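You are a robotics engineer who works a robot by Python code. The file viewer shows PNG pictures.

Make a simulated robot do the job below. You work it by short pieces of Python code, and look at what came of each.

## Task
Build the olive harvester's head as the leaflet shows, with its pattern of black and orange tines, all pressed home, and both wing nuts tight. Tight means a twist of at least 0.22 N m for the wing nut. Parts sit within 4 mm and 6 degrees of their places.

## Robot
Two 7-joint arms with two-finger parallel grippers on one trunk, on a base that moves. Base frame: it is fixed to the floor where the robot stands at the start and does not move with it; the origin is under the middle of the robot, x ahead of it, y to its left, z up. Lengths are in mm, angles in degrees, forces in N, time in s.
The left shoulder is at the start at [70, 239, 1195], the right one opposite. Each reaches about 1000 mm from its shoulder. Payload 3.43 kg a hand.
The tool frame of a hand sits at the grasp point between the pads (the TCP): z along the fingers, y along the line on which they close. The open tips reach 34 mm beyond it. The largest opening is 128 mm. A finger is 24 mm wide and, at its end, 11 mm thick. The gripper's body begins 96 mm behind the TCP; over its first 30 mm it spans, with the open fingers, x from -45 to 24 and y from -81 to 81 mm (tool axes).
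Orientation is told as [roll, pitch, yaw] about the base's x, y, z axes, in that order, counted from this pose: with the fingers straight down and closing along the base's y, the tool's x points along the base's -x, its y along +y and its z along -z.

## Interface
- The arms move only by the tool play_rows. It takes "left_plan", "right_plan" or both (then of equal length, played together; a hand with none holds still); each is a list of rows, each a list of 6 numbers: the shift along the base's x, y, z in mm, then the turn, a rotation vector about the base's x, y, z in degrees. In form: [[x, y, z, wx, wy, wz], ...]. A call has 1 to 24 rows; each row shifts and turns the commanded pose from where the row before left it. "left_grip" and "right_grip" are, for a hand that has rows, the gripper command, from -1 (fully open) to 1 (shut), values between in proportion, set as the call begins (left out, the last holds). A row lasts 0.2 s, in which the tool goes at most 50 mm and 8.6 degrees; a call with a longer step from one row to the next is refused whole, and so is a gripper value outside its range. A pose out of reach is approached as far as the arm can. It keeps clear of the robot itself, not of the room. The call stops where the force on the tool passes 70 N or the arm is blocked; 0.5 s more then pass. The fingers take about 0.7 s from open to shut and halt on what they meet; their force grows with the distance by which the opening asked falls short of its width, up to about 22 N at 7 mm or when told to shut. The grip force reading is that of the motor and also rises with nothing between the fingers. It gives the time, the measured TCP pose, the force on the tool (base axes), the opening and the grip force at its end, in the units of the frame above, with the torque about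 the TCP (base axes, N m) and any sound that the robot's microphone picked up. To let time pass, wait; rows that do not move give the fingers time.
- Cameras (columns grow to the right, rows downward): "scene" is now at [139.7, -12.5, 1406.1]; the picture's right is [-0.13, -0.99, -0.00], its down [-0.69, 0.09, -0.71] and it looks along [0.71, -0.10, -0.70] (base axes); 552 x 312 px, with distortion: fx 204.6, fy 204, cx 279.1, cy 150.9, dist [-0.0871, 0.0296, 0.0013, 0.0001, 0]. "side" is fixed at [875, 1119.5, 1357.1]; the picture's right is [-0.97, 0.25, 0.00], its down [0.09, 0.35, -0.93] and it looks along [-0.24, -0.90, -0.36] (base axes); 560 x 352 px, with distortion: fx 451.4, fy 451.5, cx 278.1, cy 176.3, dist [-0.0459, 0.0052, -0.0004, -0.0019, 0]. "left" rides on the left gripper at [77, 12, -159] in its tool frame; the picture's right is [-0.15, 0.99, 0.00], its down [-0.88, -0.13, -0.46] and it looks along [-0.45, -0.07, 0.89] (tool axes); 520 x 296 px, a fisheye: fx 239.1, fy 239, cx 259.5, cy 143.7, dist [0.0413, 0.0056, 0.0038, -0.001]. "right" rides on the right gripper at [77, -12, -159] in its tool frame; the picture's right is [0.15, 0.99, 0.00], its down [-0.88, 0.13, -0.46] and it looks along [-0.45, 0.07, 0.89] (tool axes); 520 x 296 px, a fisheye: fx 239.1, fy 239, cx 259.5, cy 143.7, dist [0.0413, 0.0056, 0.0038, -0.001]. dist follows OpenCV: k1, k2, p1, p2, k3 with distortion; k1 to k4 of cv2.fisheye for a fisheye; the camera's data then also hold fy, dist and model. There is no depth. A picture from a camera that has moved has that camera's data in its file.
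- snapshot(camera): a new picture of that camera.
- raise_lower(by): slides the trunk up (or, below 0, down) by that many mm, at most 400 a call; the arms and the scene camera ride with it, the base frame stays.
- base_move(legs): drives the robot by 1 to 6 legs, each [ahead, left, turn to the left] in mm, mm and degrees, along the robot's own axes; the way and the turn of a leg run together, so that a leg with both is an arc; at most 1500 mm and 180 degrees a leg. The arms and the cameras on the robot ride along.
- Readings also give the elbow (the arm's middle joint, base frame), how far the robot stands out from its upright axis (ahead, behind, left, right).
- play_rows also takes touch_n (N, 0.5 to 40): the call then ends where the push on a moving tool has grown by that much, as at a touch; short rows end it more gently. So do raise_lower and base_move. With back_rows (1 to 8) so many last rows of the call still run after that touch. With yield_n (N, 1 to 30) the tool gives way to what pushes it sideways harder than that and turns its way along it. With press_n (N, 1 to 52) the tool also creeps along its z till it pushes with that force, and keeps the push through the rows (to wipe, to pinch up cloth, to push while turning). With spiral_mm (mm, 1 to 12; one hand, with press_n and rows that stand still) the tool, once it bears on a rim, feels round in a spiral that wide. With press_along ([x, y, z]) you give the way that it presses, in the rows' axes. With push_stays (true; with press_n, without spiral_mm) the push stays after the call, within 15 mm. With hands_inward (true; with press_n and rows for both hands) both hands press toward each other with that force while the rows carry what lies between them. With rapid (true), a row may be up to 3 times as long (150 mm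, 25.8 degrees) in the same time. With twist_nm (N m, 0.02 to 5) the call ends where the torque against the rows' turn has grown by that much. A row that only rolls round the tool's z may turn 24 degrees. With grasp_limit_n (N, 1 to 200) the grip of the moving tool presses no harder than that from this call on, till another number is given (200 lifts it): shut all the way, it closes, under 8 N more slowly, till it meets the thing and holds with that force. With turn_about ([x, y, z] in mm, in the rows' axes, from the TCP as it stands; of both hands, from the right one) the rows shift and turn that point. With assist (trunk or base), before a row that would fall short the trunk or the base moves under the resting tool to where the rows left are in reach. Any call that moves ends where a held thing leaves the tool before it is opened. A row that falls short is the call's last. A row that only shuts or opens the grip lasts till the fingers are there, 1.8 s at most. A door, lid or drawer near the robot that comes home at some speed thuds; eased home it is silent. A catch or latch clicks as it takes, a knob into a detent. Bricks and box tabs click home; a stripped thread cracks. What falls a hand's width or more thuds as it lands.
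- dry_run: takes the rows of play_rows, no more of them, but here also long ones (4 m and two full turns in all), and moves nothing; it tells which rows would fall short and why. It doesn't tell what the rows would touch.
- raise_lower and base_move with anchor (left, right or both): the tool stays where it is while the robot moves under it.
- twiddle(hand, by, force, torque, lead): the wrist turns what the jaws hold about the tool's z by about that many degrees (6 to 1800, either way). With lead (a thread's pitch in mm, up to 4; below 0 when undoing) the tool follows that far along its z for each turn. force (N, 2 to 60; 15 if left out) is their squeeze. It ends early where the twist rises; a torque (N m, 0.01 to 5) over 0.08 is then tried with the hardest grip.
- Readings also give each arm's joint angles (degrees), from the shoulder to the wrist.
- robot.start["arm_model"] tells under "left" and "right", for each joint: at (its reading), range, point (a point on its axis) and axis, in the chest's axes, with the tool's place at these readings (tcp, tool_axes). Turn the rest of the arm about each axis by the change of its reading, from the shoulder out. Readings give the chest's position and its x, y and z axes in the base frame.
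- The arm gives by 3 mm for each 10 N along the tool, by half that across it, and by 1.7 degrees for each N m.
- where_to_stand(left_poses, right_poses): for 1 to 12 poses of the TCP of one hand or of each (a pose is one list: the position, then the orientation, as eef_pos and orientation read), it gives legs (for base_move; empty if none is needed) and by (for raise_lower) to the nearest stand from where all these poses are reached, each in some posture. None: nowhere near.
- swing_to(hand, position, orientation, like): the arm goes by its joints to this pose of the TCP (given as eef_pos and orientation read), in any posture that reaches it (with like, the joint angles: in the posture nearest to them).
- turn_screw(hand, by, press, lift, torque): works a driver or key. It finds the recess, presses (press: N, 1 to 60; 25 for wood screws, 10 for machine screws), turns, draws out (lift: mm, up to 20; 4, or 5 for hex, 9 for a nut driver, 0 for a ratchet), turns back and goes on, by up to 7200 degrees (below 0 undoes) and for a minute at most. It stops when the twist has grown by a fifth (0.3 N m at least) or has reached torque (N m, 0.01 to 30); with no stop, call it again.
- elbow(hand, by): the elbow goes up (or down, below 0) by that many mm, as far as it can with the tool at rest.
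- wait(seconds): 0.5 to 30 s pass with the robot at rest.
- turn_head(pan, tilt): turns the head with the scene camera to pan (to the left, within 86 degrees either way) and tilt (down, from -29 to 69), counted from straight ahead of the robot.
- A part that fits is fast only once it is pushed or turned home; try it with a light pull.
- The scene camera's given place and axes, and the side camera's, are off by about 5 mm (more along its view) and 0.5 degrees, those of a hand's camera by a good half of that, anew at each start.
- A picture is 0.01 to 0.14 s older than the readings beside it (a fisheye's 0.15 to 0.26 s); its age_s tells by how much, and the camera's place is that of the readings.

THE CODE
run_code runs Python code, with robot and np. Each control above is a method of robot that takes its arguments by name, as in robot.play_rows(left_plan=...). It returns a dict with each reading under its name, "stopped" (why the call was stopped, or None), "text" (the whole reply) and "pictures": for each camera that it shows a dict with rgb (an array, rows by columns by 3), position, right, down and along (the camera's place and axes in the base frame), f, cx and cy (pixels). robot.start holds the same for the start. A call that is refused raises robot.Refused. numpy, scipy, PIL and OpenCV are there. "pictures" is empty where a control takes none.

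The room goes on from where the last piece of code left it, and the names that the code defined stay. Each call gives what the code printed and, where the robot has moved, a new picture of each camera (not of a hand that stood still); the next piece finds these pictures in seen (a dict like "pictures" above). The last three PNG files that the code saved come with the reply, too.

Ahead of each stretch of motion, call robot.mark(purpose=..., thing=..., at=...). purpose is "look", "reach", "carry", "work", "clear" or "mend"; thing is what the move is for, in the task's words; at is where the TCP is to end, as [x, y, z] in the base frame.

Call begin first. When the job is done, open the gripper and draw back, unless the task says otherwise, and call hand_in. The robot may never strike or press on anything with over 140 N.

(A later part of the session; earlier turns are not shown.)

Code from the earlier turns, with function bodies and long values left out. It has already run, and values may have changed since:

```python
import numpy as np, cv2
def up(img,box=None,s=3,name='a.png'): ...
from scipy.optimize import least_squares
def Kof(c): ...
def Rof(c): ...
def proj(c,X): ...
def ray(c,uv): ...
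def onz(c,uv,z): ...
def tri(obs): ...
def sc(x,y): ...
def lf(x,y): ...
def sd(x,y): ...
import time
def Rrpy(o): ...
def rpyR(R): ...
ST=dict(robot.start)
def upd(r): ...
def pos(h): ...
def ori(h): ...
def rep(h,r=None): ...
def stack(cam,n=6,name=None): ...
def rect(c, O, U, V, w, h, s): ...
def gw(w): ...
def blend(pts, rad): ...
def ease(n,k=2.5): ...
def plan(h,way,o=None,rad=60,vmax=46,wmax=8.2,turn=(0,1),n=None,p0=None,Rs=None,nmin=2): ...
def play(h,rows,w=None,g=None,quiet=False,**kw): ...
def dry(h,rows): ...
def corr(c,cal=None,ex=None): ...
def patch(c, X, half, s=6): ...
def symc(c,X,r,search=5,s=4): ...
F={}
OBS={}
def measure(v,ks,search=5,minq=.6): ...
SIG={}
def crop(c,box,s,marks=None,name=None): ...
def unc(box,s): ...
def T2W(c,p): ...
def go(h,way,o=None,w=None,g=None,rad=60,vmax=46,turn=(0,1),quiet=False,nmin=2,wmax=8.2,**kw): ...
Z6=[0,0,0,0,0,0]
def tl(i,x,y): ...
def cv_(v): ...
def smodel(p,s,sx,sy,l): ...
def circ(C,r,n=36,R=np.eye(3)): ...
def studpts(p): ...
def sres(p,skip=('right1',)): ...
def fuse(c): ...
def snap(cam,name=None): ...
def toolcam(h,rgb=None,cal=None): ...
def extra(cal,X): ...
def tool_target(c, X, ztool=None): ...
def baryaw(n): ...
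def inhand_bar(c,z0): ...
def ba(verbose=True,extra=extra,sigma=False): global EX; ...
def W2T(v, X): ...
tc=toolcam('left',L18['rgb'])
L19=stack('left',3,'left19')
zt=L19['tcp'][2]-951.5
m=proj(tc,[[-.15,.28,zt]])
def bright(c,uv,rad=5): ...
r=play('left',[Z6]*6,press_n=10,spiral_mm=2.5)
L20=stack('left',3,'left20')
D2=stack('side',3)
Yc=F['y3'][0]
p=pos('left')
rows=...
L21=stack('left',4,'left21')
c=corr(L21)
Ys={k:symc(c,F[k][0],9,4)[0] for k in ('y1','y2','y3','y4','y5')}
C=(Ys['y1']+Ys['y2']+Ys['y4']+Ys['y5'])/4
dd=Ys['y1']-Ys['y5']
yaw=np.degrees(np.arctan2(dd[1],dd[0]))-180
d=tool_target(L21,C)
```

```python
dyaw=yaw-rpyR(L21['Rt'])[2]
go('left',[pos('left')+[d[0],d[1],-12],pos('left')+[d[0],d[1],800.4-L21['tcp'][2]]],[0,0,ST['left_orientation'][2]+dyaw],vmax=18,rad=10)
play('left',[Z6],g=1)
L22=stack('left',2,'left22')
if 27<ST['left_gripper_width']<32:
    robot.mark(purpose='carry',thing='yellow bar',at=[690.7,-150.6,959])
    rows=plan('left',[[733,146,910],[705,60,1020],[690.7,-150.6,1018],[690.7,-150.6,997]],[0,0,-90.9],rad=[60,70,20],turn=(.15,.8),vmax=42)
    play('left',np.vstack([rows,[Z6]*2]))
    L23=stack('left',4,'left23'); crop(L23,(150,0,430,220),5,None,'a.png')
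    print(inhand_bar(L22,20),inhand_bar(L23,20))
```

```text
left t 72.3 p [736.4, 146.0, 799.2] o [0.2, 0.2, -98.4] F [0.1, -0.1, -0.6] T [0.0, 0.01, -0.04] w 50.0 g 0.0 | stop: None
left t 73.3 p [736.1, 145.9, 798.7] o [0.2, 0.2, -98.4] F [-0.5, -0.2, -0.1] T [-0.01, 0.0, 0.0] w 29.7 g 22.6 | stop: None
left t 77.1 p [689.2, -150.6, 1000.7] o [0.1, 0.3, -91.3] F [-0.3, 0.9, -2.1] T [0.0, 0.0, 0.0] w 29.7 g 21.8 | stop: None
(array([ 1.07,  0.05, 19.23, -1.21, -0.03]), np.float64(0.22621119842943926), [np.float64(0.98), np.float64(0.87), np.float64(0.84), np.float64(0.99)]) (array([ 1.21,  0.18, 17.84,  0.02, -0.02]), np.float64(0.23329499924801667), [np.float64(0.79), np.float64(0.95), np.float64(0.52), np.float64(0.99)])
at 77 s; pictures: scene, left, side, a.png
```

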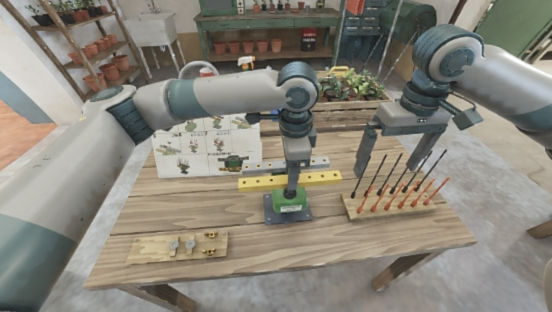

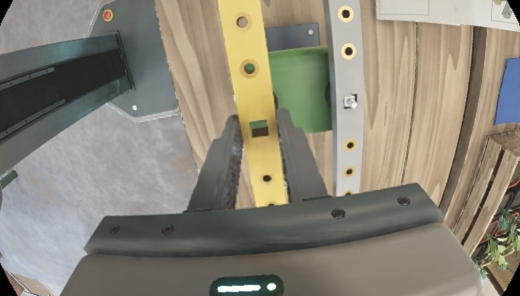

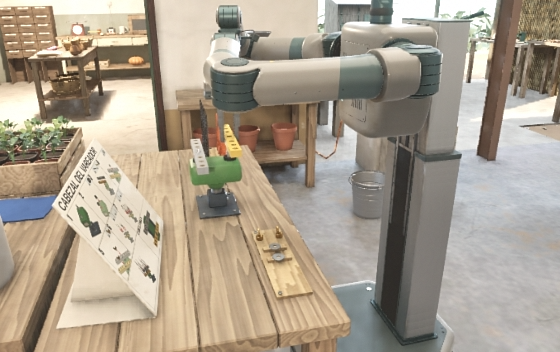

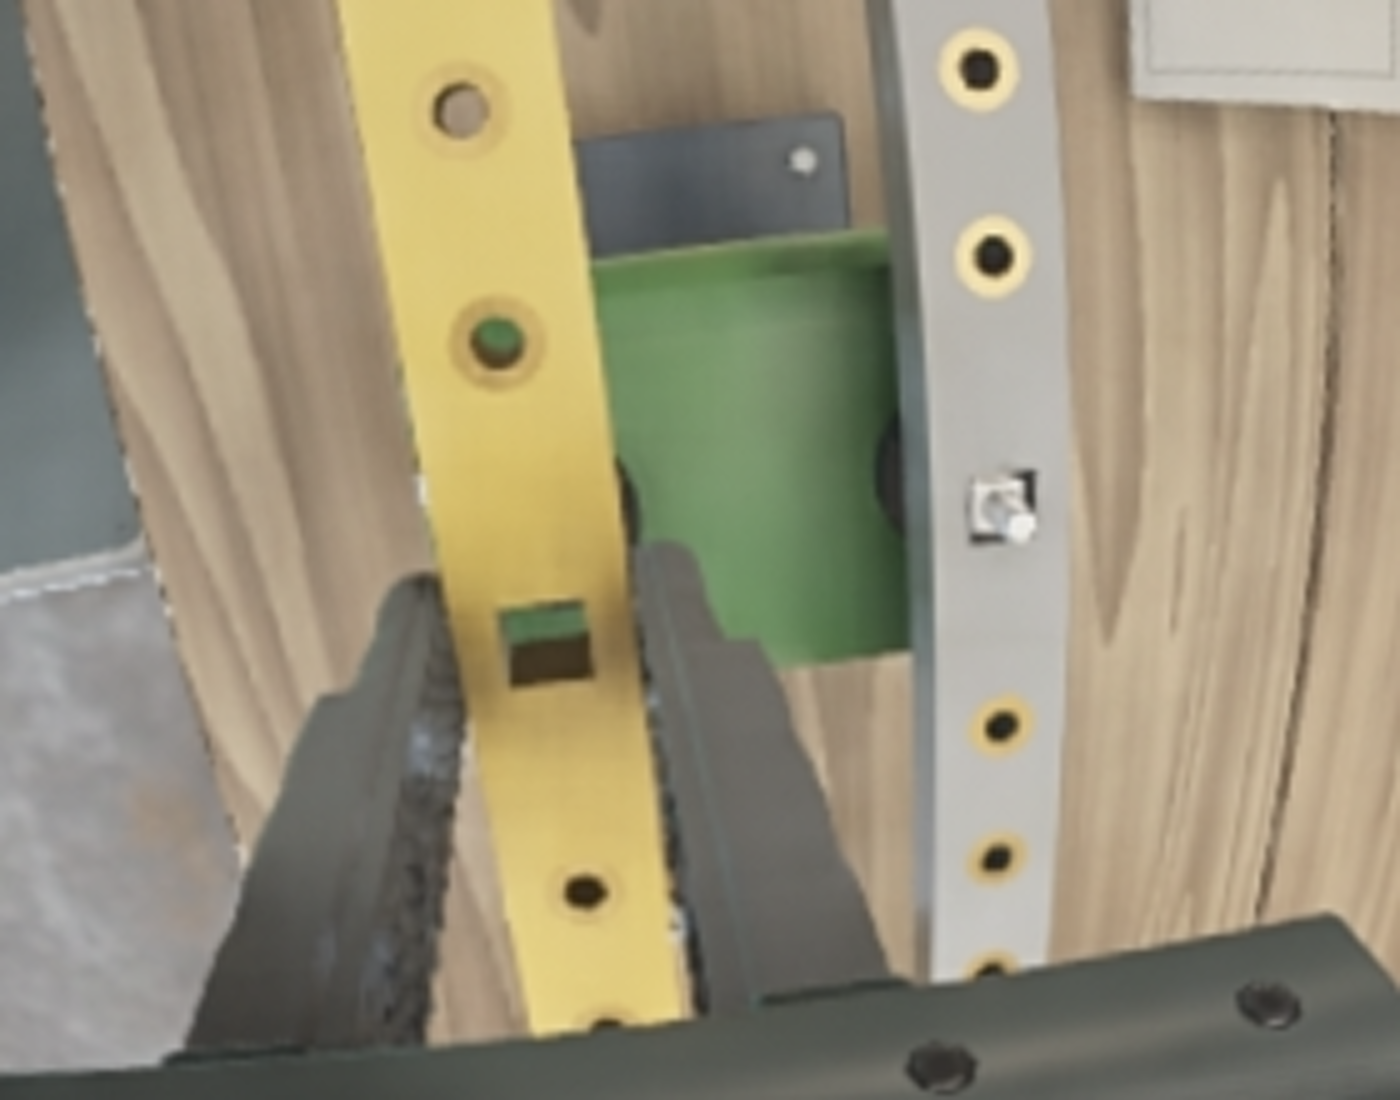

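```python
OBS[('left23','tipF')]=np.array(unc((150,0),5)(1020,523));SIG[('left23','tipF')]=.3
measure('left23',['boltFL'],4,.8)
ba(['tip','wash'])
HB=np.array([1.15,.12])
tN=W2T('left23',F['tipN'][0])[0]; d=ori('left')@np.r_[tN[:2]-HB,0]; print(tN,d)
k=.7; dz=978-L23['tcp'][2]
play('left',[[d[0]*k*.7,d[1]*k*.7,-3,0,0,.2],[d[0]*k*.3,d[1]*k*.3,-5,0,0,0]]+[[0,0,(dz+8)*f,0,0,0] for f in(.35,.35,.22,.08)]+[Z6]*2,touch_n=6)
L24=stack('left',3,'left24'); zt=L24['tcp'][2]-951.5; tc=toolcam('left')
m=proj(tc,[np.r_[HB,zt]]); crop(L24,(220,85,380,165),9,m,'a.png')
tip=onz(tc,bright(L24,m[0]),zt); d=ori('left')@np.r_[tip[:2]-HB,0]; print(L24['tcp'],tip,d)
```

```text
left23 boltFL(-0.1,0.2|0.96)
left [-0.17 -1.03 -3.71  0.38 -0.11  0.08] +- [0.53 1.27 2.11 0.1  0.1  0.07]
right [-0.06  0.94  1.3   0.1  -0.1   0.15] +- [2.25 2.   2.57 0.22 0.22 0.24]
left0 22 rms 0.22 [ 0.12 -0.09 -0.27 -0.02 -0.08  0.04] [('tipF', array([-1.,  0.]))]
wash1 [636.07 211.26 781.66] +- [0.45 0.64 2.43]
wash2 [633.1  160.62 783.42] +- [0.89 0.73 2.78]
tipN [ 690.86 -150.56  952.61] +- [0.42 0.7  2.39]
tipF [ 780.74 -152.46  952.22] +- [0.4  0.76 2.45]
[ 0.07  2.03 47.87] [ 1.89 -1.13 -0.  ]
left t 78.8 p [692.1, -151.5, 976.1] o [-0.2, -0.2, -90.8] F [-1.1, -0.9, -1.7] T [-0.05, 0.01, -0.02] w 29.7 g 21.9 | stop: None
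[ 691.95 -151.42  975.99] [-0.22 -0.4  24.49] [-0.54 -1.36  0.01]
at 79 s; pictures: scene, left, side, a.png
```

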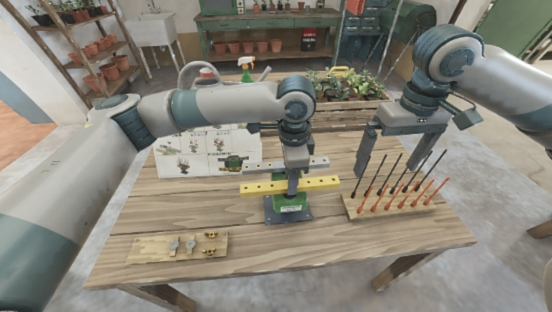

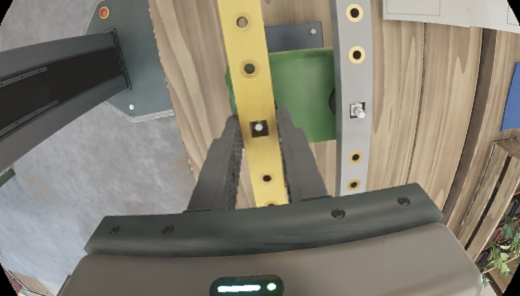

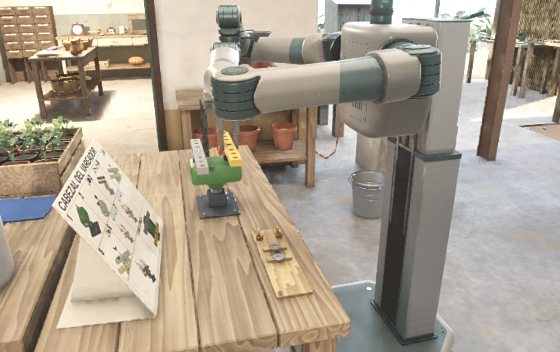

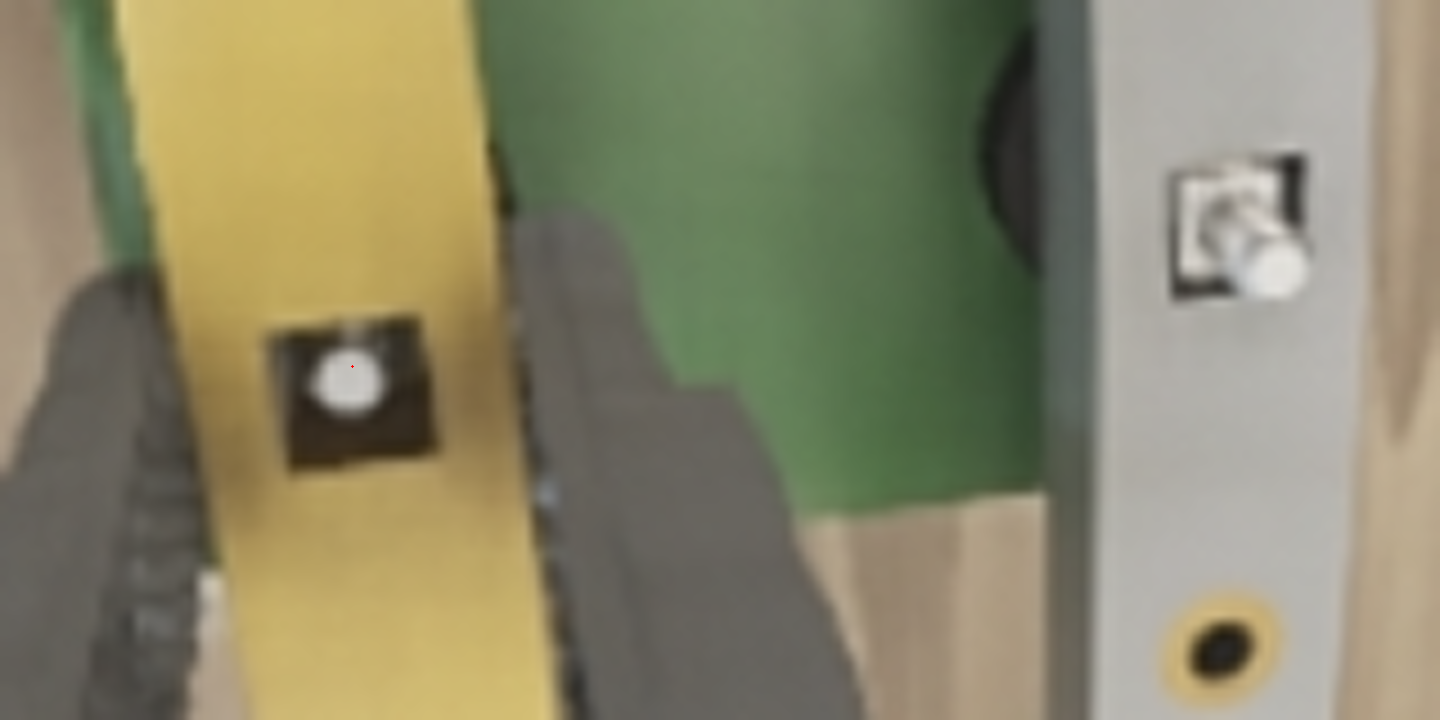

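```python
r=play('left',[[-.3,-.7,0,0,0,0],[0,0,-1.5,0,0,0],[0,0,-2.5,0,0,0]]+[[0,0,-4,0,0,0]]*3+[[0,0,-2.5,0,0,0],[0,0,-1.2,0,0,0],Z6],touch_n=10)
L25=stack('left',3,'left25'); crop(L25,(220,85,380,165),9,None,'a.png')
```

```text
left t 80.8 p [690.5, -150.6, 959.0] o [0.0, -0.1, -91.0] F [-3.3, 0.1, 7.7] T [0.07, 0.02, 0.0] w 29.7 g 22.5 | stop: None
at 81 s; pictures: scene, left, side, a.png
```

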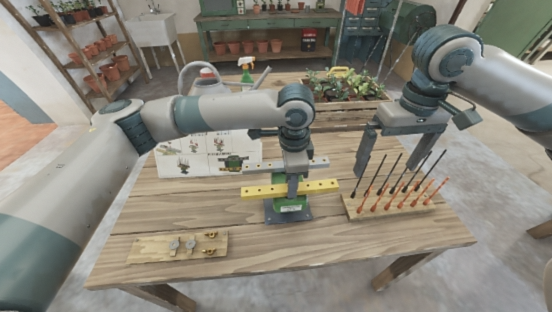

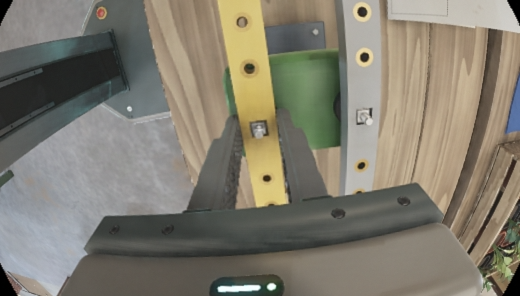

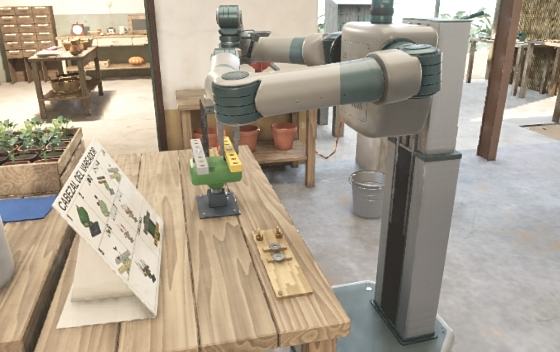

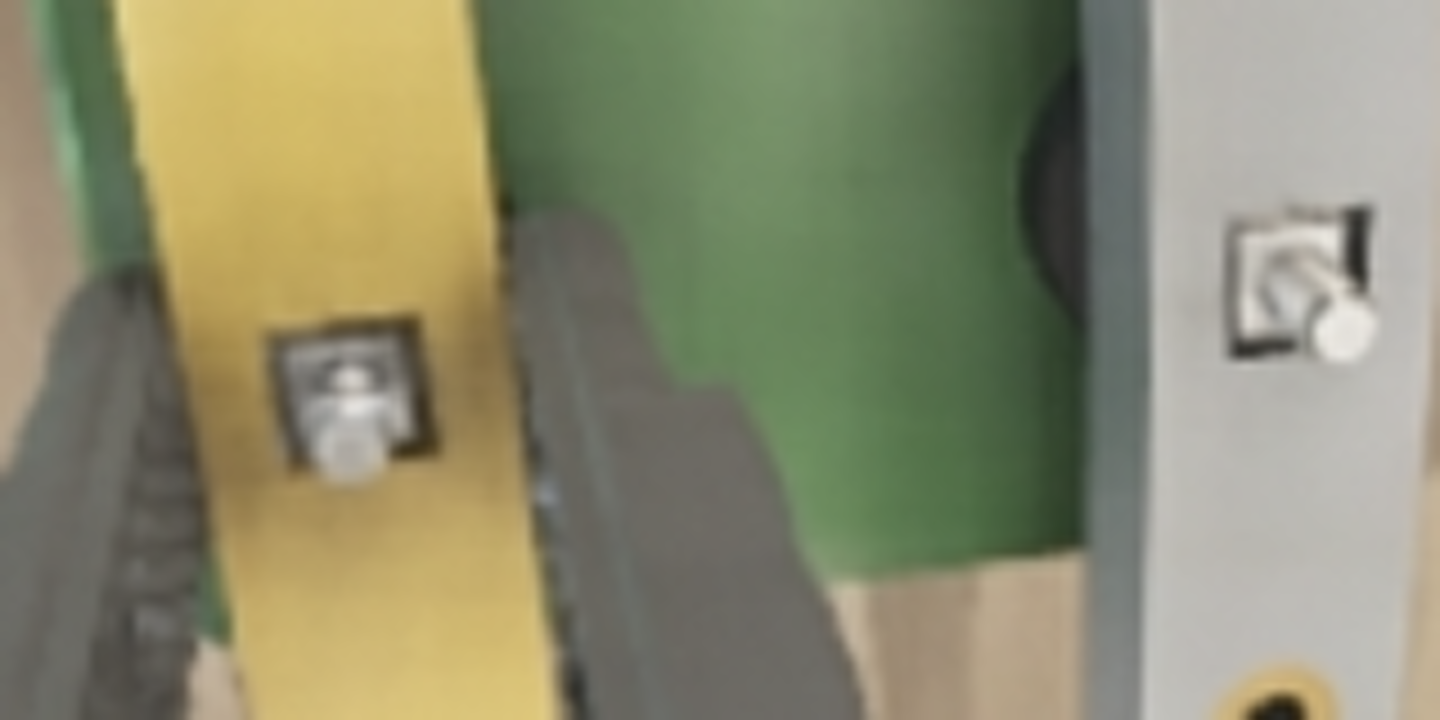

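```python
robot.mark(purpose='clear',thing='yellow bar',at=[691,-151,1010])
play('left',[Z6],w=39)
W1=F['wash1'][0]
robot.mark(purpose='reach',thing='washer',at=[W1[0],W1[1],810.5])
p=pos('left')
rows=plan('left',[[p[0],p[1],1032],[W1[0]+8,W1[1]-60,1000],[W1[0],W1[1],900],[W1[0],W1[1],832]],[0,0,-1.5],rad=[40,90,30],turn=(.12,.9))
print(len(rows)); dry('left',rows); play('left',np.vstack([rows,[Z6]*2]))
L26=stack('left',4,'left26'); crop(L26,(120,40,400,220),5,None,'a.png')
c=corr(L26); Y,uv,q=symc(c,W1,13,5); print(Y,q,L26['tcp'],tool_target(L26,Y))
```

```text
left t 82.6 p [691.0, -150.2, 959.1] o [-0.2, -0.1, -90.7] F [-0.6, -0.2, -0.4] T [-0.01, 0.01, -0.02] w 38.8 g 0.0 | stop: None
16
dry: every row is in reach
left t 87.0 p [634.0, 208.6, 829.5] o [0.1, 0.1, -1.6] F [0.9, -0.1, -0.6] T [0.01, -0.01, 0.04] w 38.8 g 0.0 | stop: None
[637.42 210.68 781.66] 0.7593825459480286 [633.56 208.52 828.86] [3.9  2.06 0.  ]
at 87 s; pictures: scene, left, side, a.png
```

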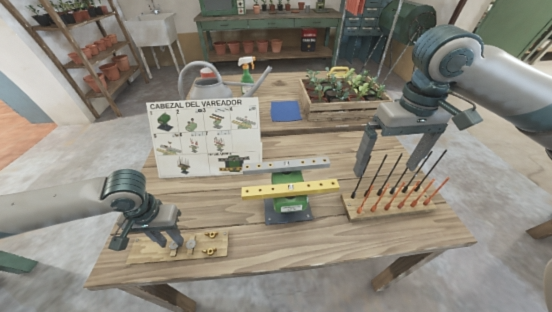

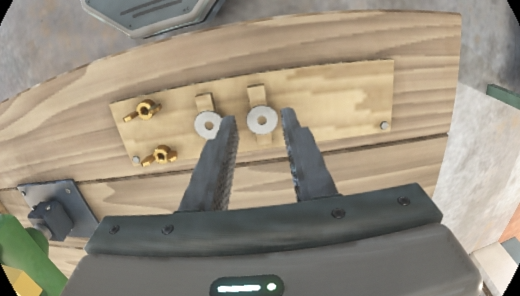

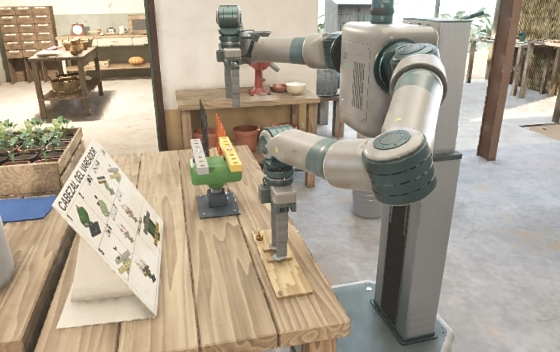

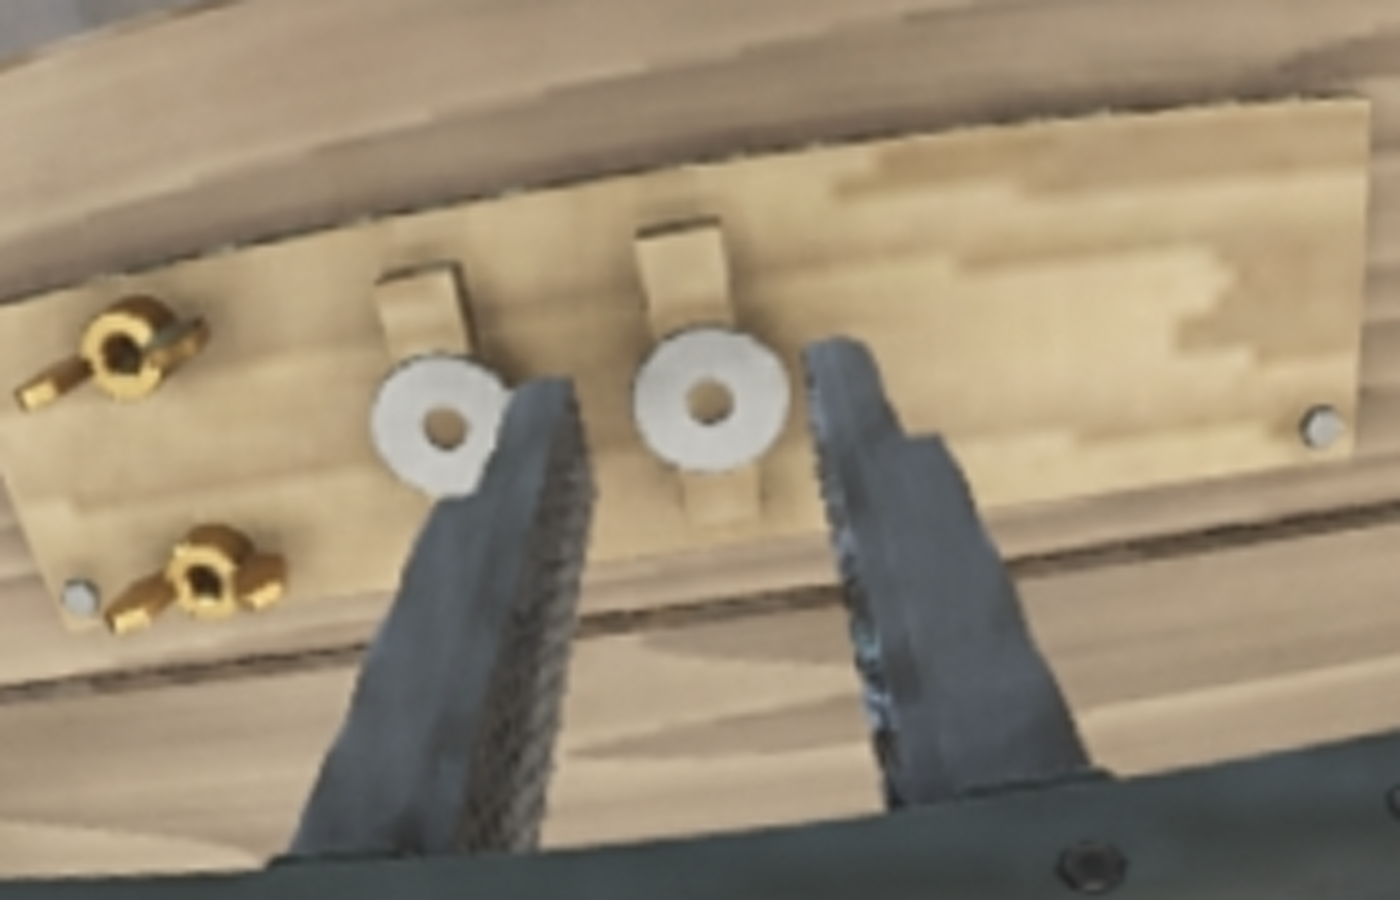

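```python
from scipy.ndimage import map_coordinates, gaussian_filter1d
def edges(c,X,r,chan,sign,span=3,n=48,angs=None):
    g=chan(c['rgb'].astype(float)); out=[]; rr=np.arange(r-span,r+span+.01,.1)
    for a in (np.linspace(0,2*np.pi,n,endpoint=False) if angs is None else np.radians(angs)):
        Pn=np.array(X,float)+np.c_[rr*np.cos(a),rr*np.sin(a),0*rr]; uv=proj(c,Pn)
        p=map_coordinates(g,[uv[:,1],uv[:,0]],order=3,prefilter=False); dp=sign*np.gradient(p); i=dp.argmax()
        if 0<i<len(rr)-1: out.append((Pn[i],uv[i],dp[i]))
    return out
def fitcirc(c,X,r,chan,sign,span=3,angs=None):
    X=np.array(X,float)
    for it in range(2):
        e=edges(c,X,r,chan,sign,span,angs=angs); th=.4*np.percentile([x[2] for x in e],70); Q=np.array([x[0] for x in e if x[2]>th])
        s=least_squares(lambda p:np.hypot(Q[:,0]-p[0],Q[:,1]-p[1])-p[2],[X[0],X[1],r],loss='cauchy',f_scale=.3)
        X[:2]=s.x[:2]; r=s.x[2]; span=min(span,2)
    return X,r,np.median(np.abs(s.fun)),len(Q)
blue=lambda im: im[...,2]
for k,vs in(('wash1',['left0','left2','left3','left4','left14','left21','left26']),('wash2',['left0','left2','left14','left21','left26'])):
    for v in vs:
        c=cv_(v); X,r,e,n=fitcirc(c,F[k][0]*[1,1,0]+[0,0,781.5],15,blue,-1); print(k,v,X,'r %.2f e %.2f'%(r,e),n)
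        if v!='left4': OBS[(v,k)]=proj(c,X)[0]; SIG[(v,k)]=.25
u=unc((120,40),5)
F['scr2']=(onz(corr(L26),u(81,598),770),6)
F['nutF']=(onz(corr(L26),u(203,578),779),5.5);F['nutN']=(onz(corr(L26),u(121,352),779),5.5)
OBS[('left26','scr1')]=np.array(u(1322,426));OBS[('left26','nutF')]=np.array(u(203,578));OBS[('left26','nutN')]=np.array(u(121,352))
OBS[('left0','nutF')]=np.array(lf(705,185));OBS[('left0','nutN')]=np.array(lf(692,108))
u2=unc((80,175),16);OBS[('left14','nutF')]=np.array(u2(808,408));OBS[('left14','nutN')]=np.array(u2(388,480))
OBS[('left21','nutN')]=np.array(lf(504,546))
for k in list(OBS):
    if k[1].startswith('nut') or k==('left26','scr1'): SIG[k]=.4
ba(['wash','nut','scr','tip'])
print(W2T('left26',F['wash1'][0]))
```

```text
wash1 left0 [636.69 211.42 781.5 ] r 14.32 e 0.11 48
wash1 left2 [636.19 211.49 781.5 ] r 14.50 e 0.18 43
wash1 left3 [635.95 211.68 781.5 ] r 14.66 e 0.31 48
wash1 left4 [635.33 212.61 781.5 ] r 14.53 e 0.22 48
wash1 left14 [636.22 211.22 781.5 ] r 14.45 e 0.36 41
wash1 left21 [636.26 211.04 781.5 ] r 14.26 e 0.15 48
wash1 left26 [637.1  210.79 781.5 ] r 14.41 e 0.18 48
wash2 left0 [632.61 160.5  781.5 ] r 14.28 e 0.35 48
wash2 left2 [632.27 160.6  781.5 ] r 14.73 e 0.29 39
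wash2 left14 [633.07 161.42 781.5 ] r 14.15 e 0.31 28
wash2 left21 [632.68 160.43 781.5 ] r 14.57 e 0.22 41
wash2 left26 [633.54 159.75 781.5 ] r 14.44 e 0.20 37
left [ 0.04 -0.93 -3.78  0.38 -0.08  0.1 ] +- [0.49 1.2  2.09 0.09 0.1  0.07]
right [-0.05  1.01  1.33  0.1  -0.1   0.12] +- [2.25 1.99 2.57 0.22 0.22 0.24]
left0 24 rms 0.21 [ 0.09 -0.07 -0.38 -0.02 -0.08  0.03] [('tipF', array([-1.,  0.]))]
wash1 [636.31 211.24 781.8 ] +- [0.4  0.45 2.37]
wash2 [632.69 160.6  781.85] +- [0.4  0.45 2.38]
scr1 [666.22 339.08 771.84] +- [0.46 0.56 2.43]
tipN [ 690.98 -150.6   952.79] +- [0.4  0.59 2.36]
tipF [ 780.84 -152.51  952.35] +- [0.39 0.66 2.43]
nutF [656.91  98.06 780.42] +- [0.52 0.6  2.45]
nutN [604.9   98.85 780.63] +- [0.5  0.59 2.45]
[[-3.1   2.4  46.15]]
at 87 s; pictures: none, as the robot has not moved
```

```python
play('left',[[1.5,1.2,-4,0,0,0],[.5,.3,-7,0,0,0],[0,0,-6,0,0,0],[0,0,-2.3,0,0,0],Z6])
L27=stack('left',2,'left27'); c=corr(L27); X,r,e,n=fitcirc(c,F['wash1'][0],14.5,blue,-1); print(X,r,L27['tcp'],tool_target(L27,X))
d=tool_target(L27,X); dz=810-L27['tcp'][2]
row=[d[0]*.6 if abs(d[0])>1 else 0,d[1]*.6 if abs(d[1])>1 else 0,dz*.7 if abs(dz)>1 else 0,0,0,0]; print(row)
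play('left',[row,Z6,Z6,Z6],g=1)
L28=stack('left',3,'left28'); crop(L28,(200,85,330,165),10,None,'a.png')
```

```text
left t 88.1 p [638.4, 209.3, 809.5] o [0.2, 0.1, -1.6] F [-0.2, -0.3, -0.2] T [0.01, -0.02, 0.04] w 38.8 g 0.0 | stop: None
[637.28 211.13 781.8 ] 14.333477572590427 [638.05 209.05 810.14] [-0.74  1.97  0.  ]
[0, np.float64(1.1837229074023752), 0, 0, 0, 0]
left t 88.9 p [637.6, 211.6, 809.8] o [0.2, 0.2, -1.6] F [-0.3, 0.4, -0.1] T [0.0, -0.02, 0.01] w 29.0 g 21.9 | stop: None
at 89 s; pictures: scene, left, side, a.png
```

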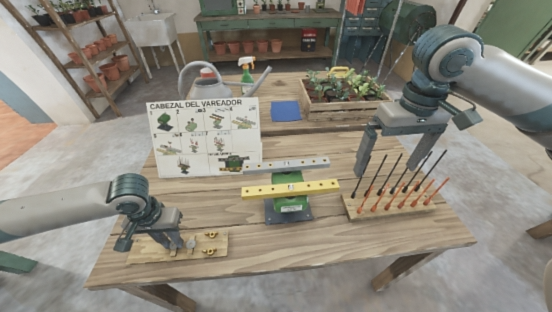

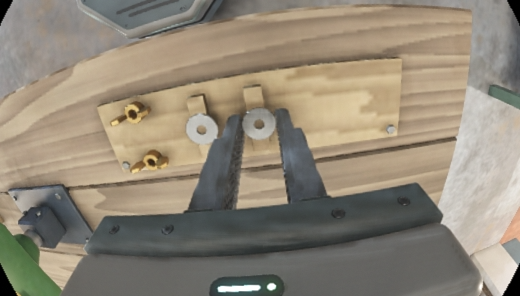

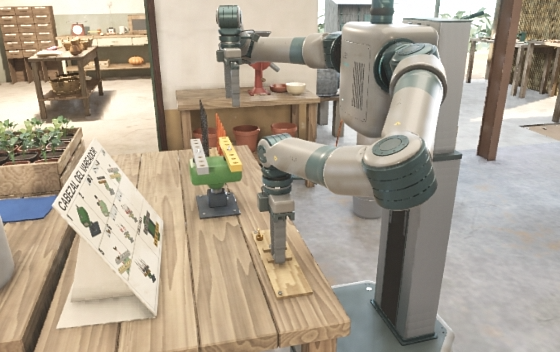

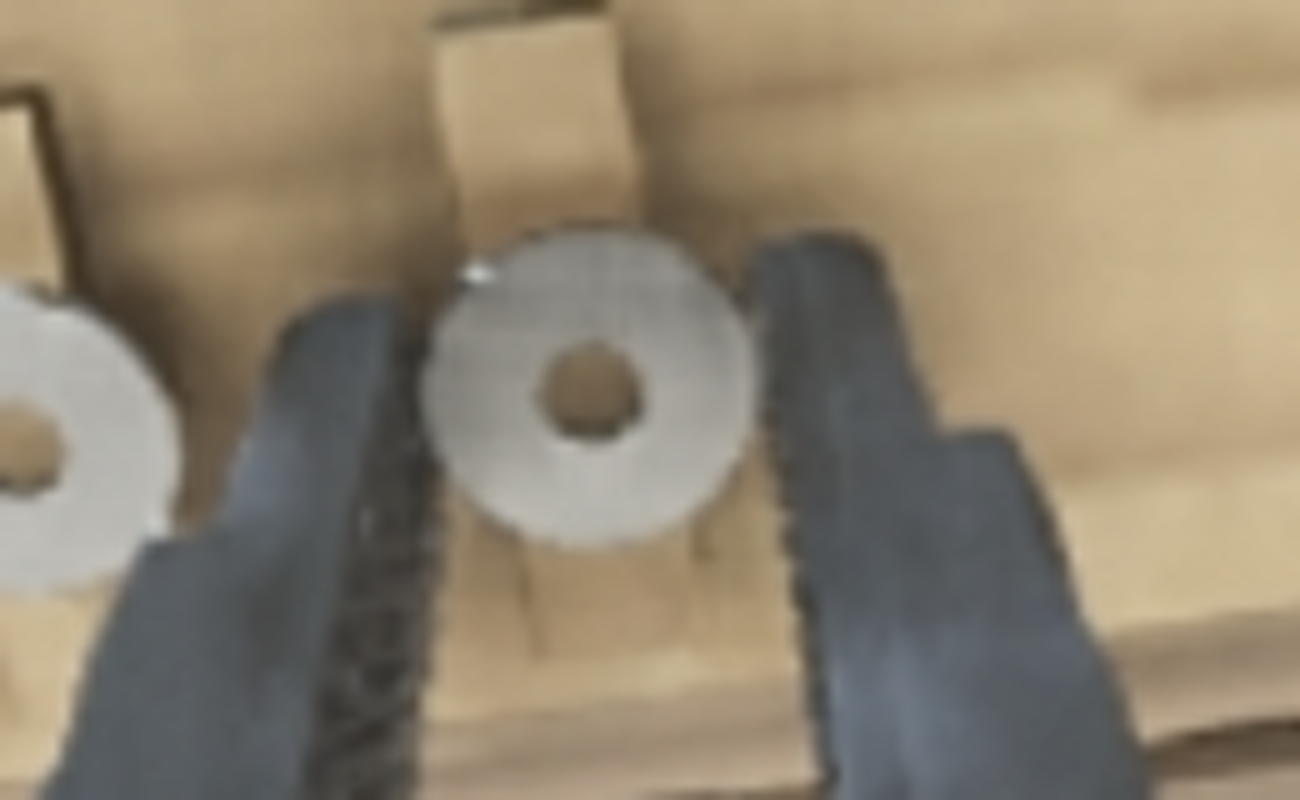

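```python
T=F['tipF'][0]
robot.mark(purpose='carry',thing='washer',at=[T[0],T[1],974])
rows=plan('left',[[640,208,900],[715,60,1015],[T[0],T[1],1020],[T[0],T[1],991]],[0,0,-1.5],rad=[60,80,22])
print(len(rows)); play('left',np.vstack([rows,[[0,0,-2,0,0,0],[0,0,-1.5,0,0,0],Z6,Z6]]))
L29=stack('left',4,'left29'); crop(L29,(120,0,400,220),5,None,'a.png');crop(L29,(230,100,290,150),20,None,'b.png')
print(L29['tcp'])
```

```text
14
left t 93.3 p [781.9, -151.2, 986.4] o [0.2, 0.2, -1.6] F [-0.3, -0.3, 0.1] T [-0.02, -0.01, -0.02] w 29.0 g 21.6 | stop: None
[ 781.03 -151.24  986.28]
at 93 s; pictures: scene, left, side, a.png, b.png
```

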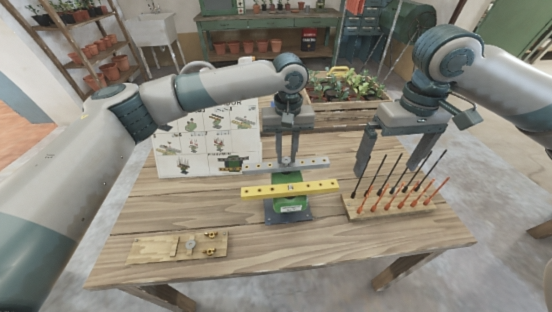

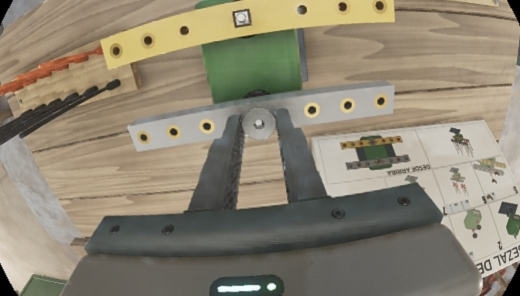

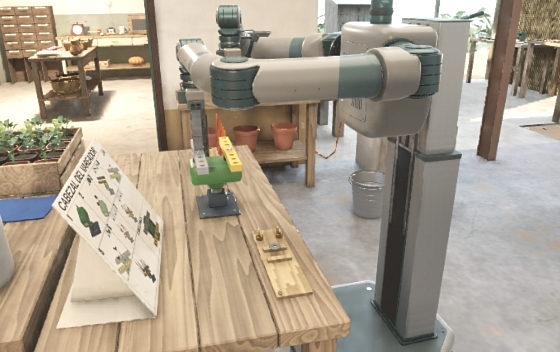

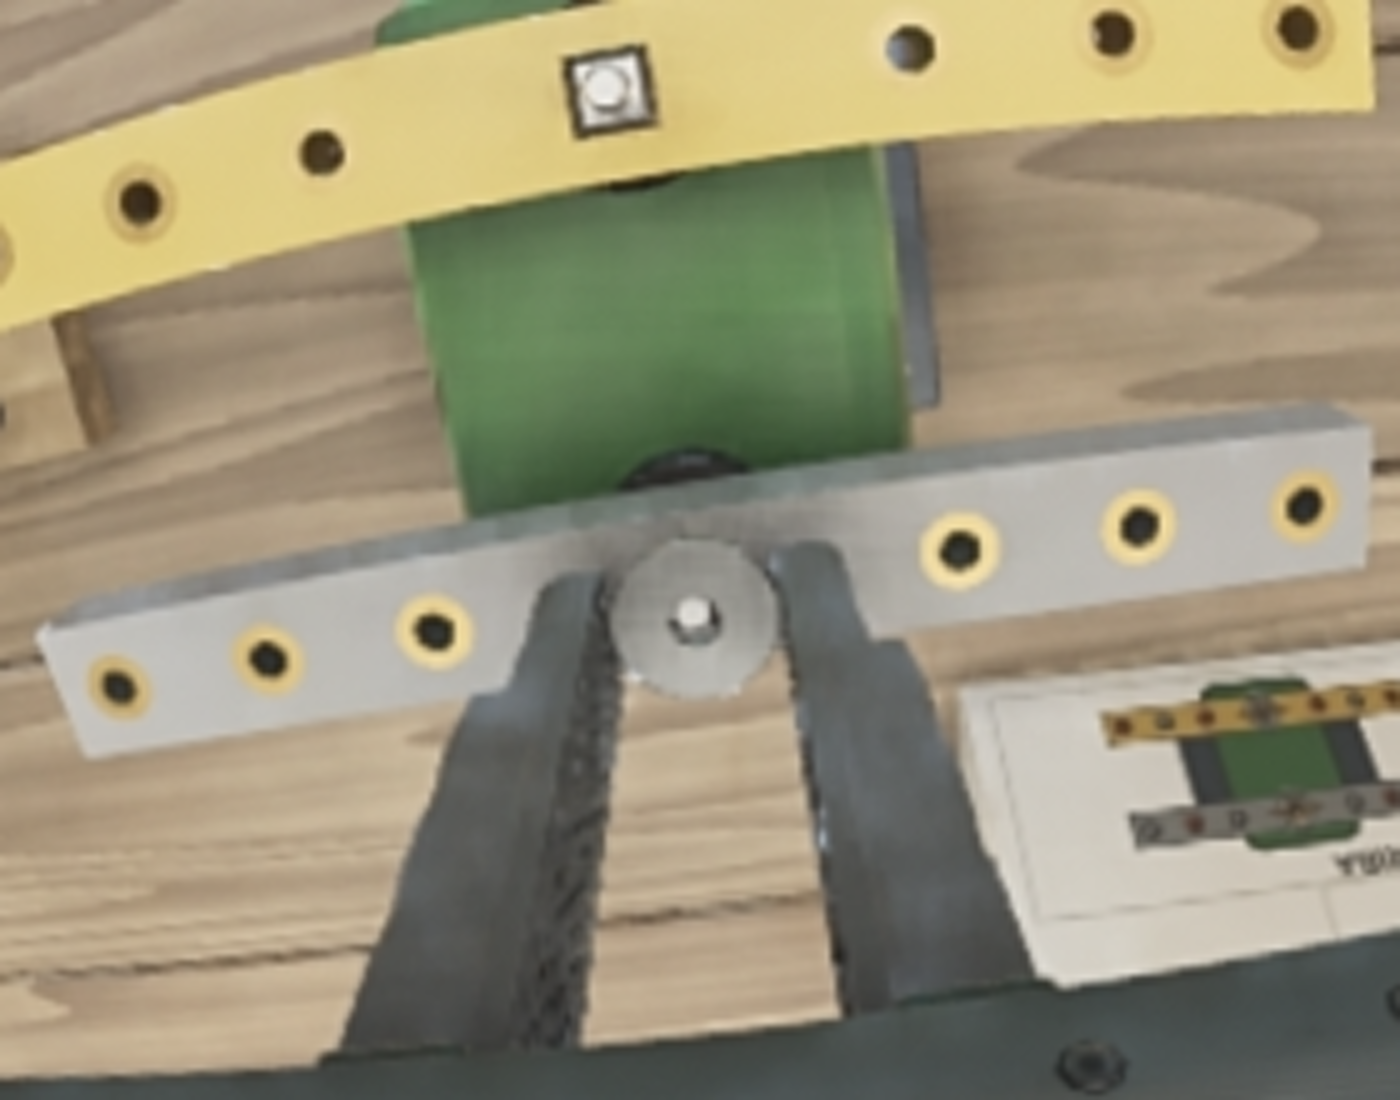

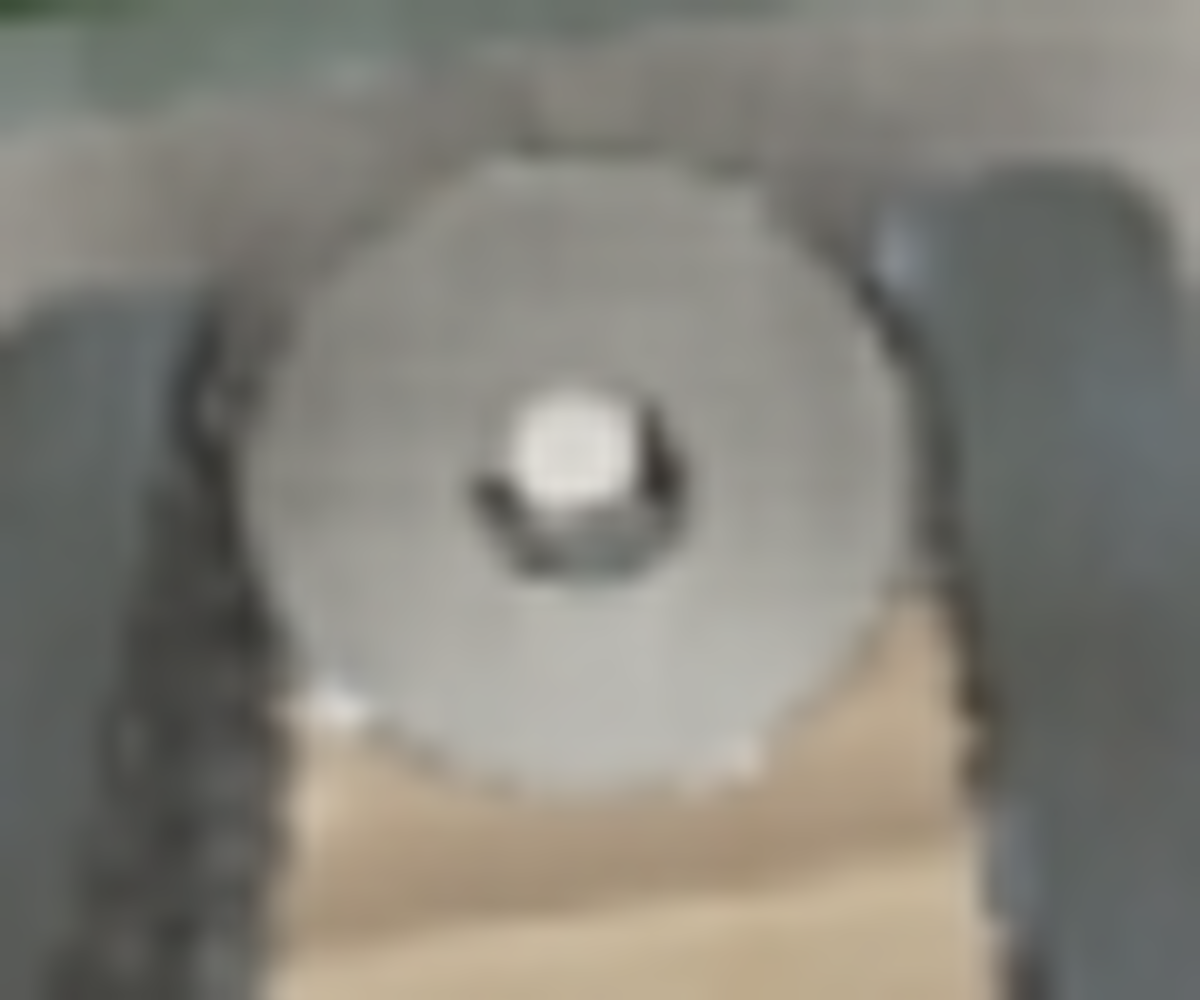

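```python
u=unc((230,100),20); tc=toolcam('left')
hole=onz(tc,u(581,479),28.2); tip=onz(tc,u(573,443),L29['tcp'][2]-952.4); print(hole,tip)
a=np.radians(-1.0); ax=np.array([-np.sin(a),np.cos(a),0])
TT=[120,85,50,0,-50,-85,-120]
for n,k in(('G','tipF'),('Y','tipN')):
    for i,t in enumerate(TT):
        if t: F[n+str(i)]=(np.r_[F[k][0][:2],939.8]+ax*t,6.5)
measure('left29',[n+str(i) for n in 'GY' for i in(0,1,2,4,5,6) if n+str(i) not in('Y2',)],3,.8)
measure('left23',['G1','G2','G4','G5'],3,.8);measure('left24',['G1','G2','G4','G5'],3,.8)
OBS[('left29','tipN')]=np.array(unc((120,0),5)(606,89))
OBS[('left24','tipF')]=np.array(unc((220,85),9)(1273,266))
OBS[('left24','tipN')]=np.array(unc((220,85),9)(350,380))
ba(['G','tip'])
print(W2T('left29',F['tipF'][0]))
```

```text
[ 1.09  0.15 28.2 ] [ 0.5  -0.32 33.88]
left29 G0(-0.4,1.8|0.99) G1(-0.2,1.7|0.99) G2(0.1,1.4|0.99) G4(1.0,0.5|0.98) G5(1.1,0.2|0.98) G6(1.5,-0.1|0.99) Y0(0.1,1.8|0.68) Y1(-0.2,1.7|0.88) Y4(-0.1,0.6|0.98) Y5(-0.1,0.3|0.98) Y6(0.1,0.1|0.96)
left23 G1(0.8,0.6|0.99) G2(1.0,0.3|0.98) G4(1.6,-0.7|0.99) G5(1.8,-1.1|0.99)
left24 G1(1.3,-0.1|0.99) G2(1.6,-0.4|0.99) G4(2.3,-1.7|0.99) G5(2.7,-2.1|0.98)
left [-0.19 -1.27 -3.65  0.4  -0.11  0.11] +- [0.44 1.14 2.06 0.09 0.09 0.07]
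right [ 0.09  1.12  1.23  0.09 -0.11  0.12] +- [2.24 1.98 2.55 0.22 0.22 0.24]
left0 24 rms 0.21 [ 0.15 -0.06 -0.38 -0.02 -0.09  0.03] [('tipF', array([-0.9,  0. ]))]
tipN [ 691.05 -150.27  952.84] +- [0.35 0.45 2.34]
tipF [ 780.72 -152.16  952.15] +- [0.35 0.51 2.37]
G1 [782.   -67.09 941.51] +- [0.62 0.46 2.67]
G2 [ 781.83 -102.13  940.95] +- [0.57 0.45 2.6 ]
G4 [ 780.97 -202.83  940.42] +- [0.64 0.87 2.65]
G5 [ 780.64 -238.18  940.26] +- [0.72 1.23 2.77]
[[ 0.57 -0.32 34.88]]
at 93 s; pictures: none, as the robot has not moved
```

```python
r=play('left',[[.4,-.4,-1,0,0,0],[0,0,-1.5,0,0,0],[0,0,-1.5,0,0,0],[0,0,-2,0,0,0],[0,0,-2.5,0,0,0],[0,0,-2.5,0,0,0],Z6],touch_n=3.5)
L30=stack('left',3,'left30'); crop(L30,(215,95,305,155),14,None,'b.png')
```

```text
left t 95.0 p [782.0, -152.7, 975.6] o [0.2, 0.2, -1.6] F [0.4, 0.6, -0.1] T [0.03, -0.03, 0.01] w 29.0 g 21.7 | stop: None
at 95 s; pictures: scene, left, side, b.png
```

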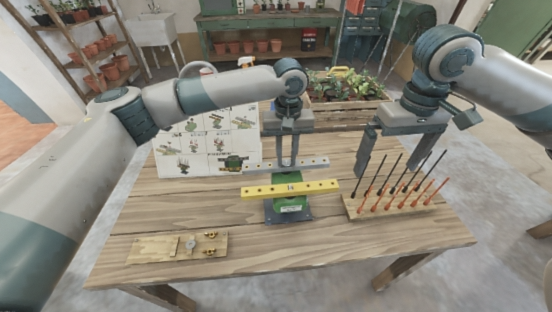

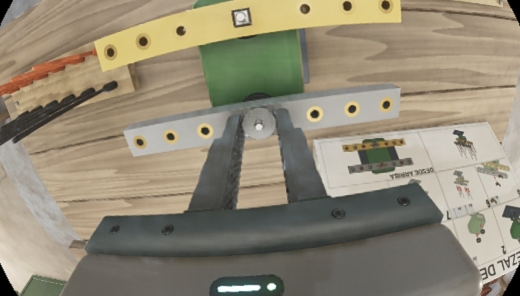

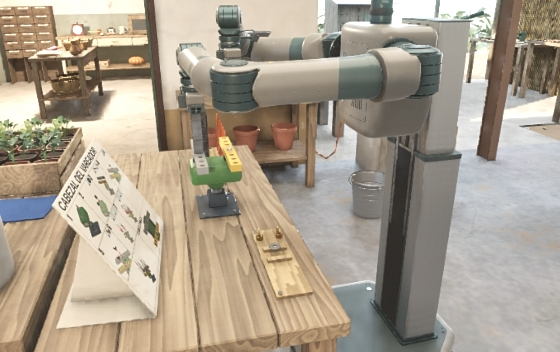

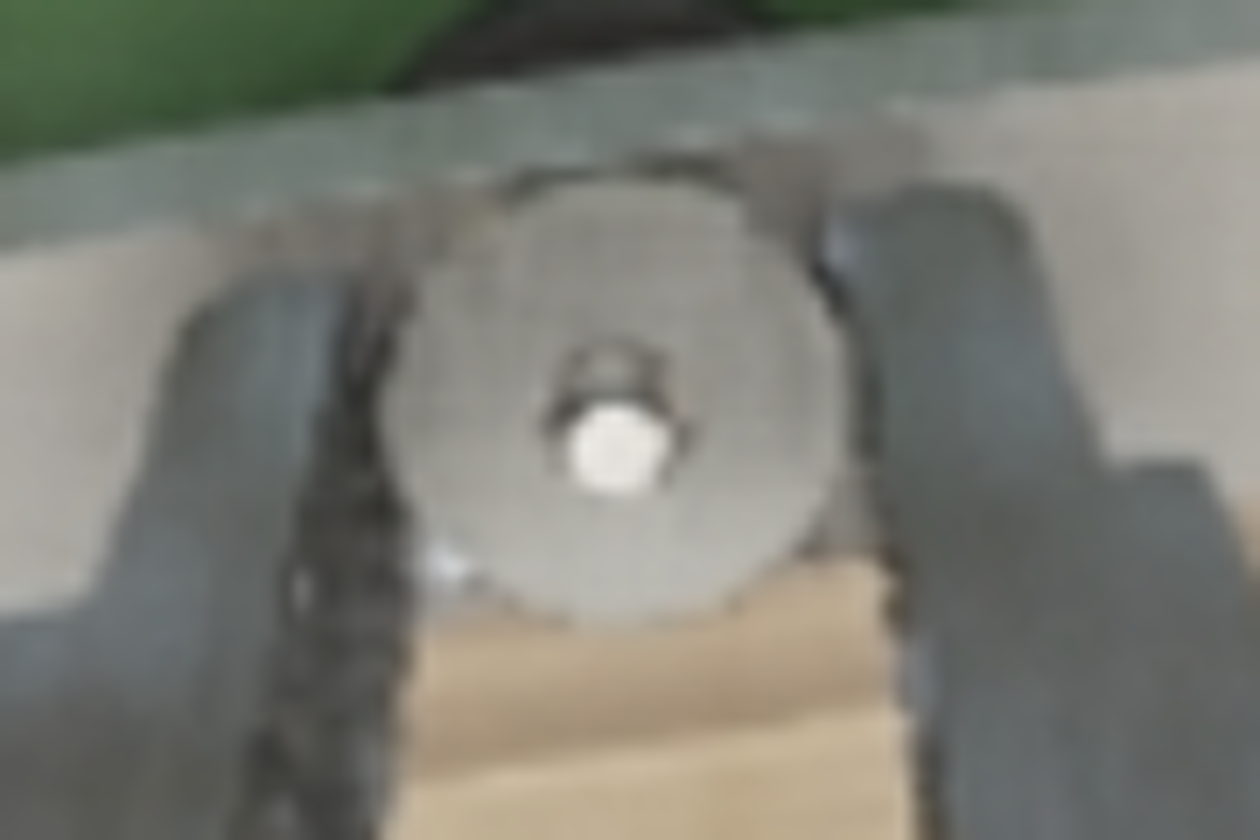

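```python
play('left',[[0,0,-1.3,0,0,0]])
robot.mark(purpose='clear',thing='washer',at=[781,-152,1010])
play('left',[Z6],w=39)
W2=F['wash2'][0]
robot.mark(purpose='reach',thing='second washer',at=[W2[0],W2[1],810])
p=pos('left')
rows=plan('left',[[p[0],p[1],1035],[W2[0]+30,W2[1]-50,1005],[W2[0],W2[1],900],[W2[0],W2[1],834]],[0,0,-1.5],rad=[35,90,30])
play('left',np.vstack([rows,[[0,0,-3,0,0,0],[0,0,-2,0,0,0],Z6,Z6]]))
L31=stack('left',4,'left31'); crop(L31,(120,40,400,220),5,None,'a.png')
c=corr(L31); X,r,e,n=fitcirc(c,W2,14.5,blue,-1,span=4); d=tool_target(L31,X); print(X,r,e,n,L31['tcp'],d)
S4=stack('scene',3); crop(S4,(230,145,350,215),10,None,'b.png')
```

```text
left t 95.6 p [783.0, -151.6, 973.9] o [0.1, 0.1, -1.6] F [1.0, -0.9, 1.4] T [-0.01, -0.02, 0.02] w 29.0 g 21.9 | stop: None
left t 96.1 p [783.2, -151.3, 973.8] o [0.2, 0.2, -1.6] F [-0.9, 0.4, -0.4] T [-0.01, 0.02, -0.02] w 38.7 g 0.0 | stop: None
left t 99.6 p [632.7, 160.2, 828.8] o [0.1, -0.2, -1.5] F [0.3, -0.7, 0.0] T [0.03, 0.03, -0.01] w 38.7 g 0.1 | stop: None
[633.07 160.05 781.59] 14.348506485834278 0.16033371817972242 48 [632.44 159.36 829.71] [0.47 0.57 0.  ]
at 100 s; pictures: scene, left, side, a.png, b.png
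```

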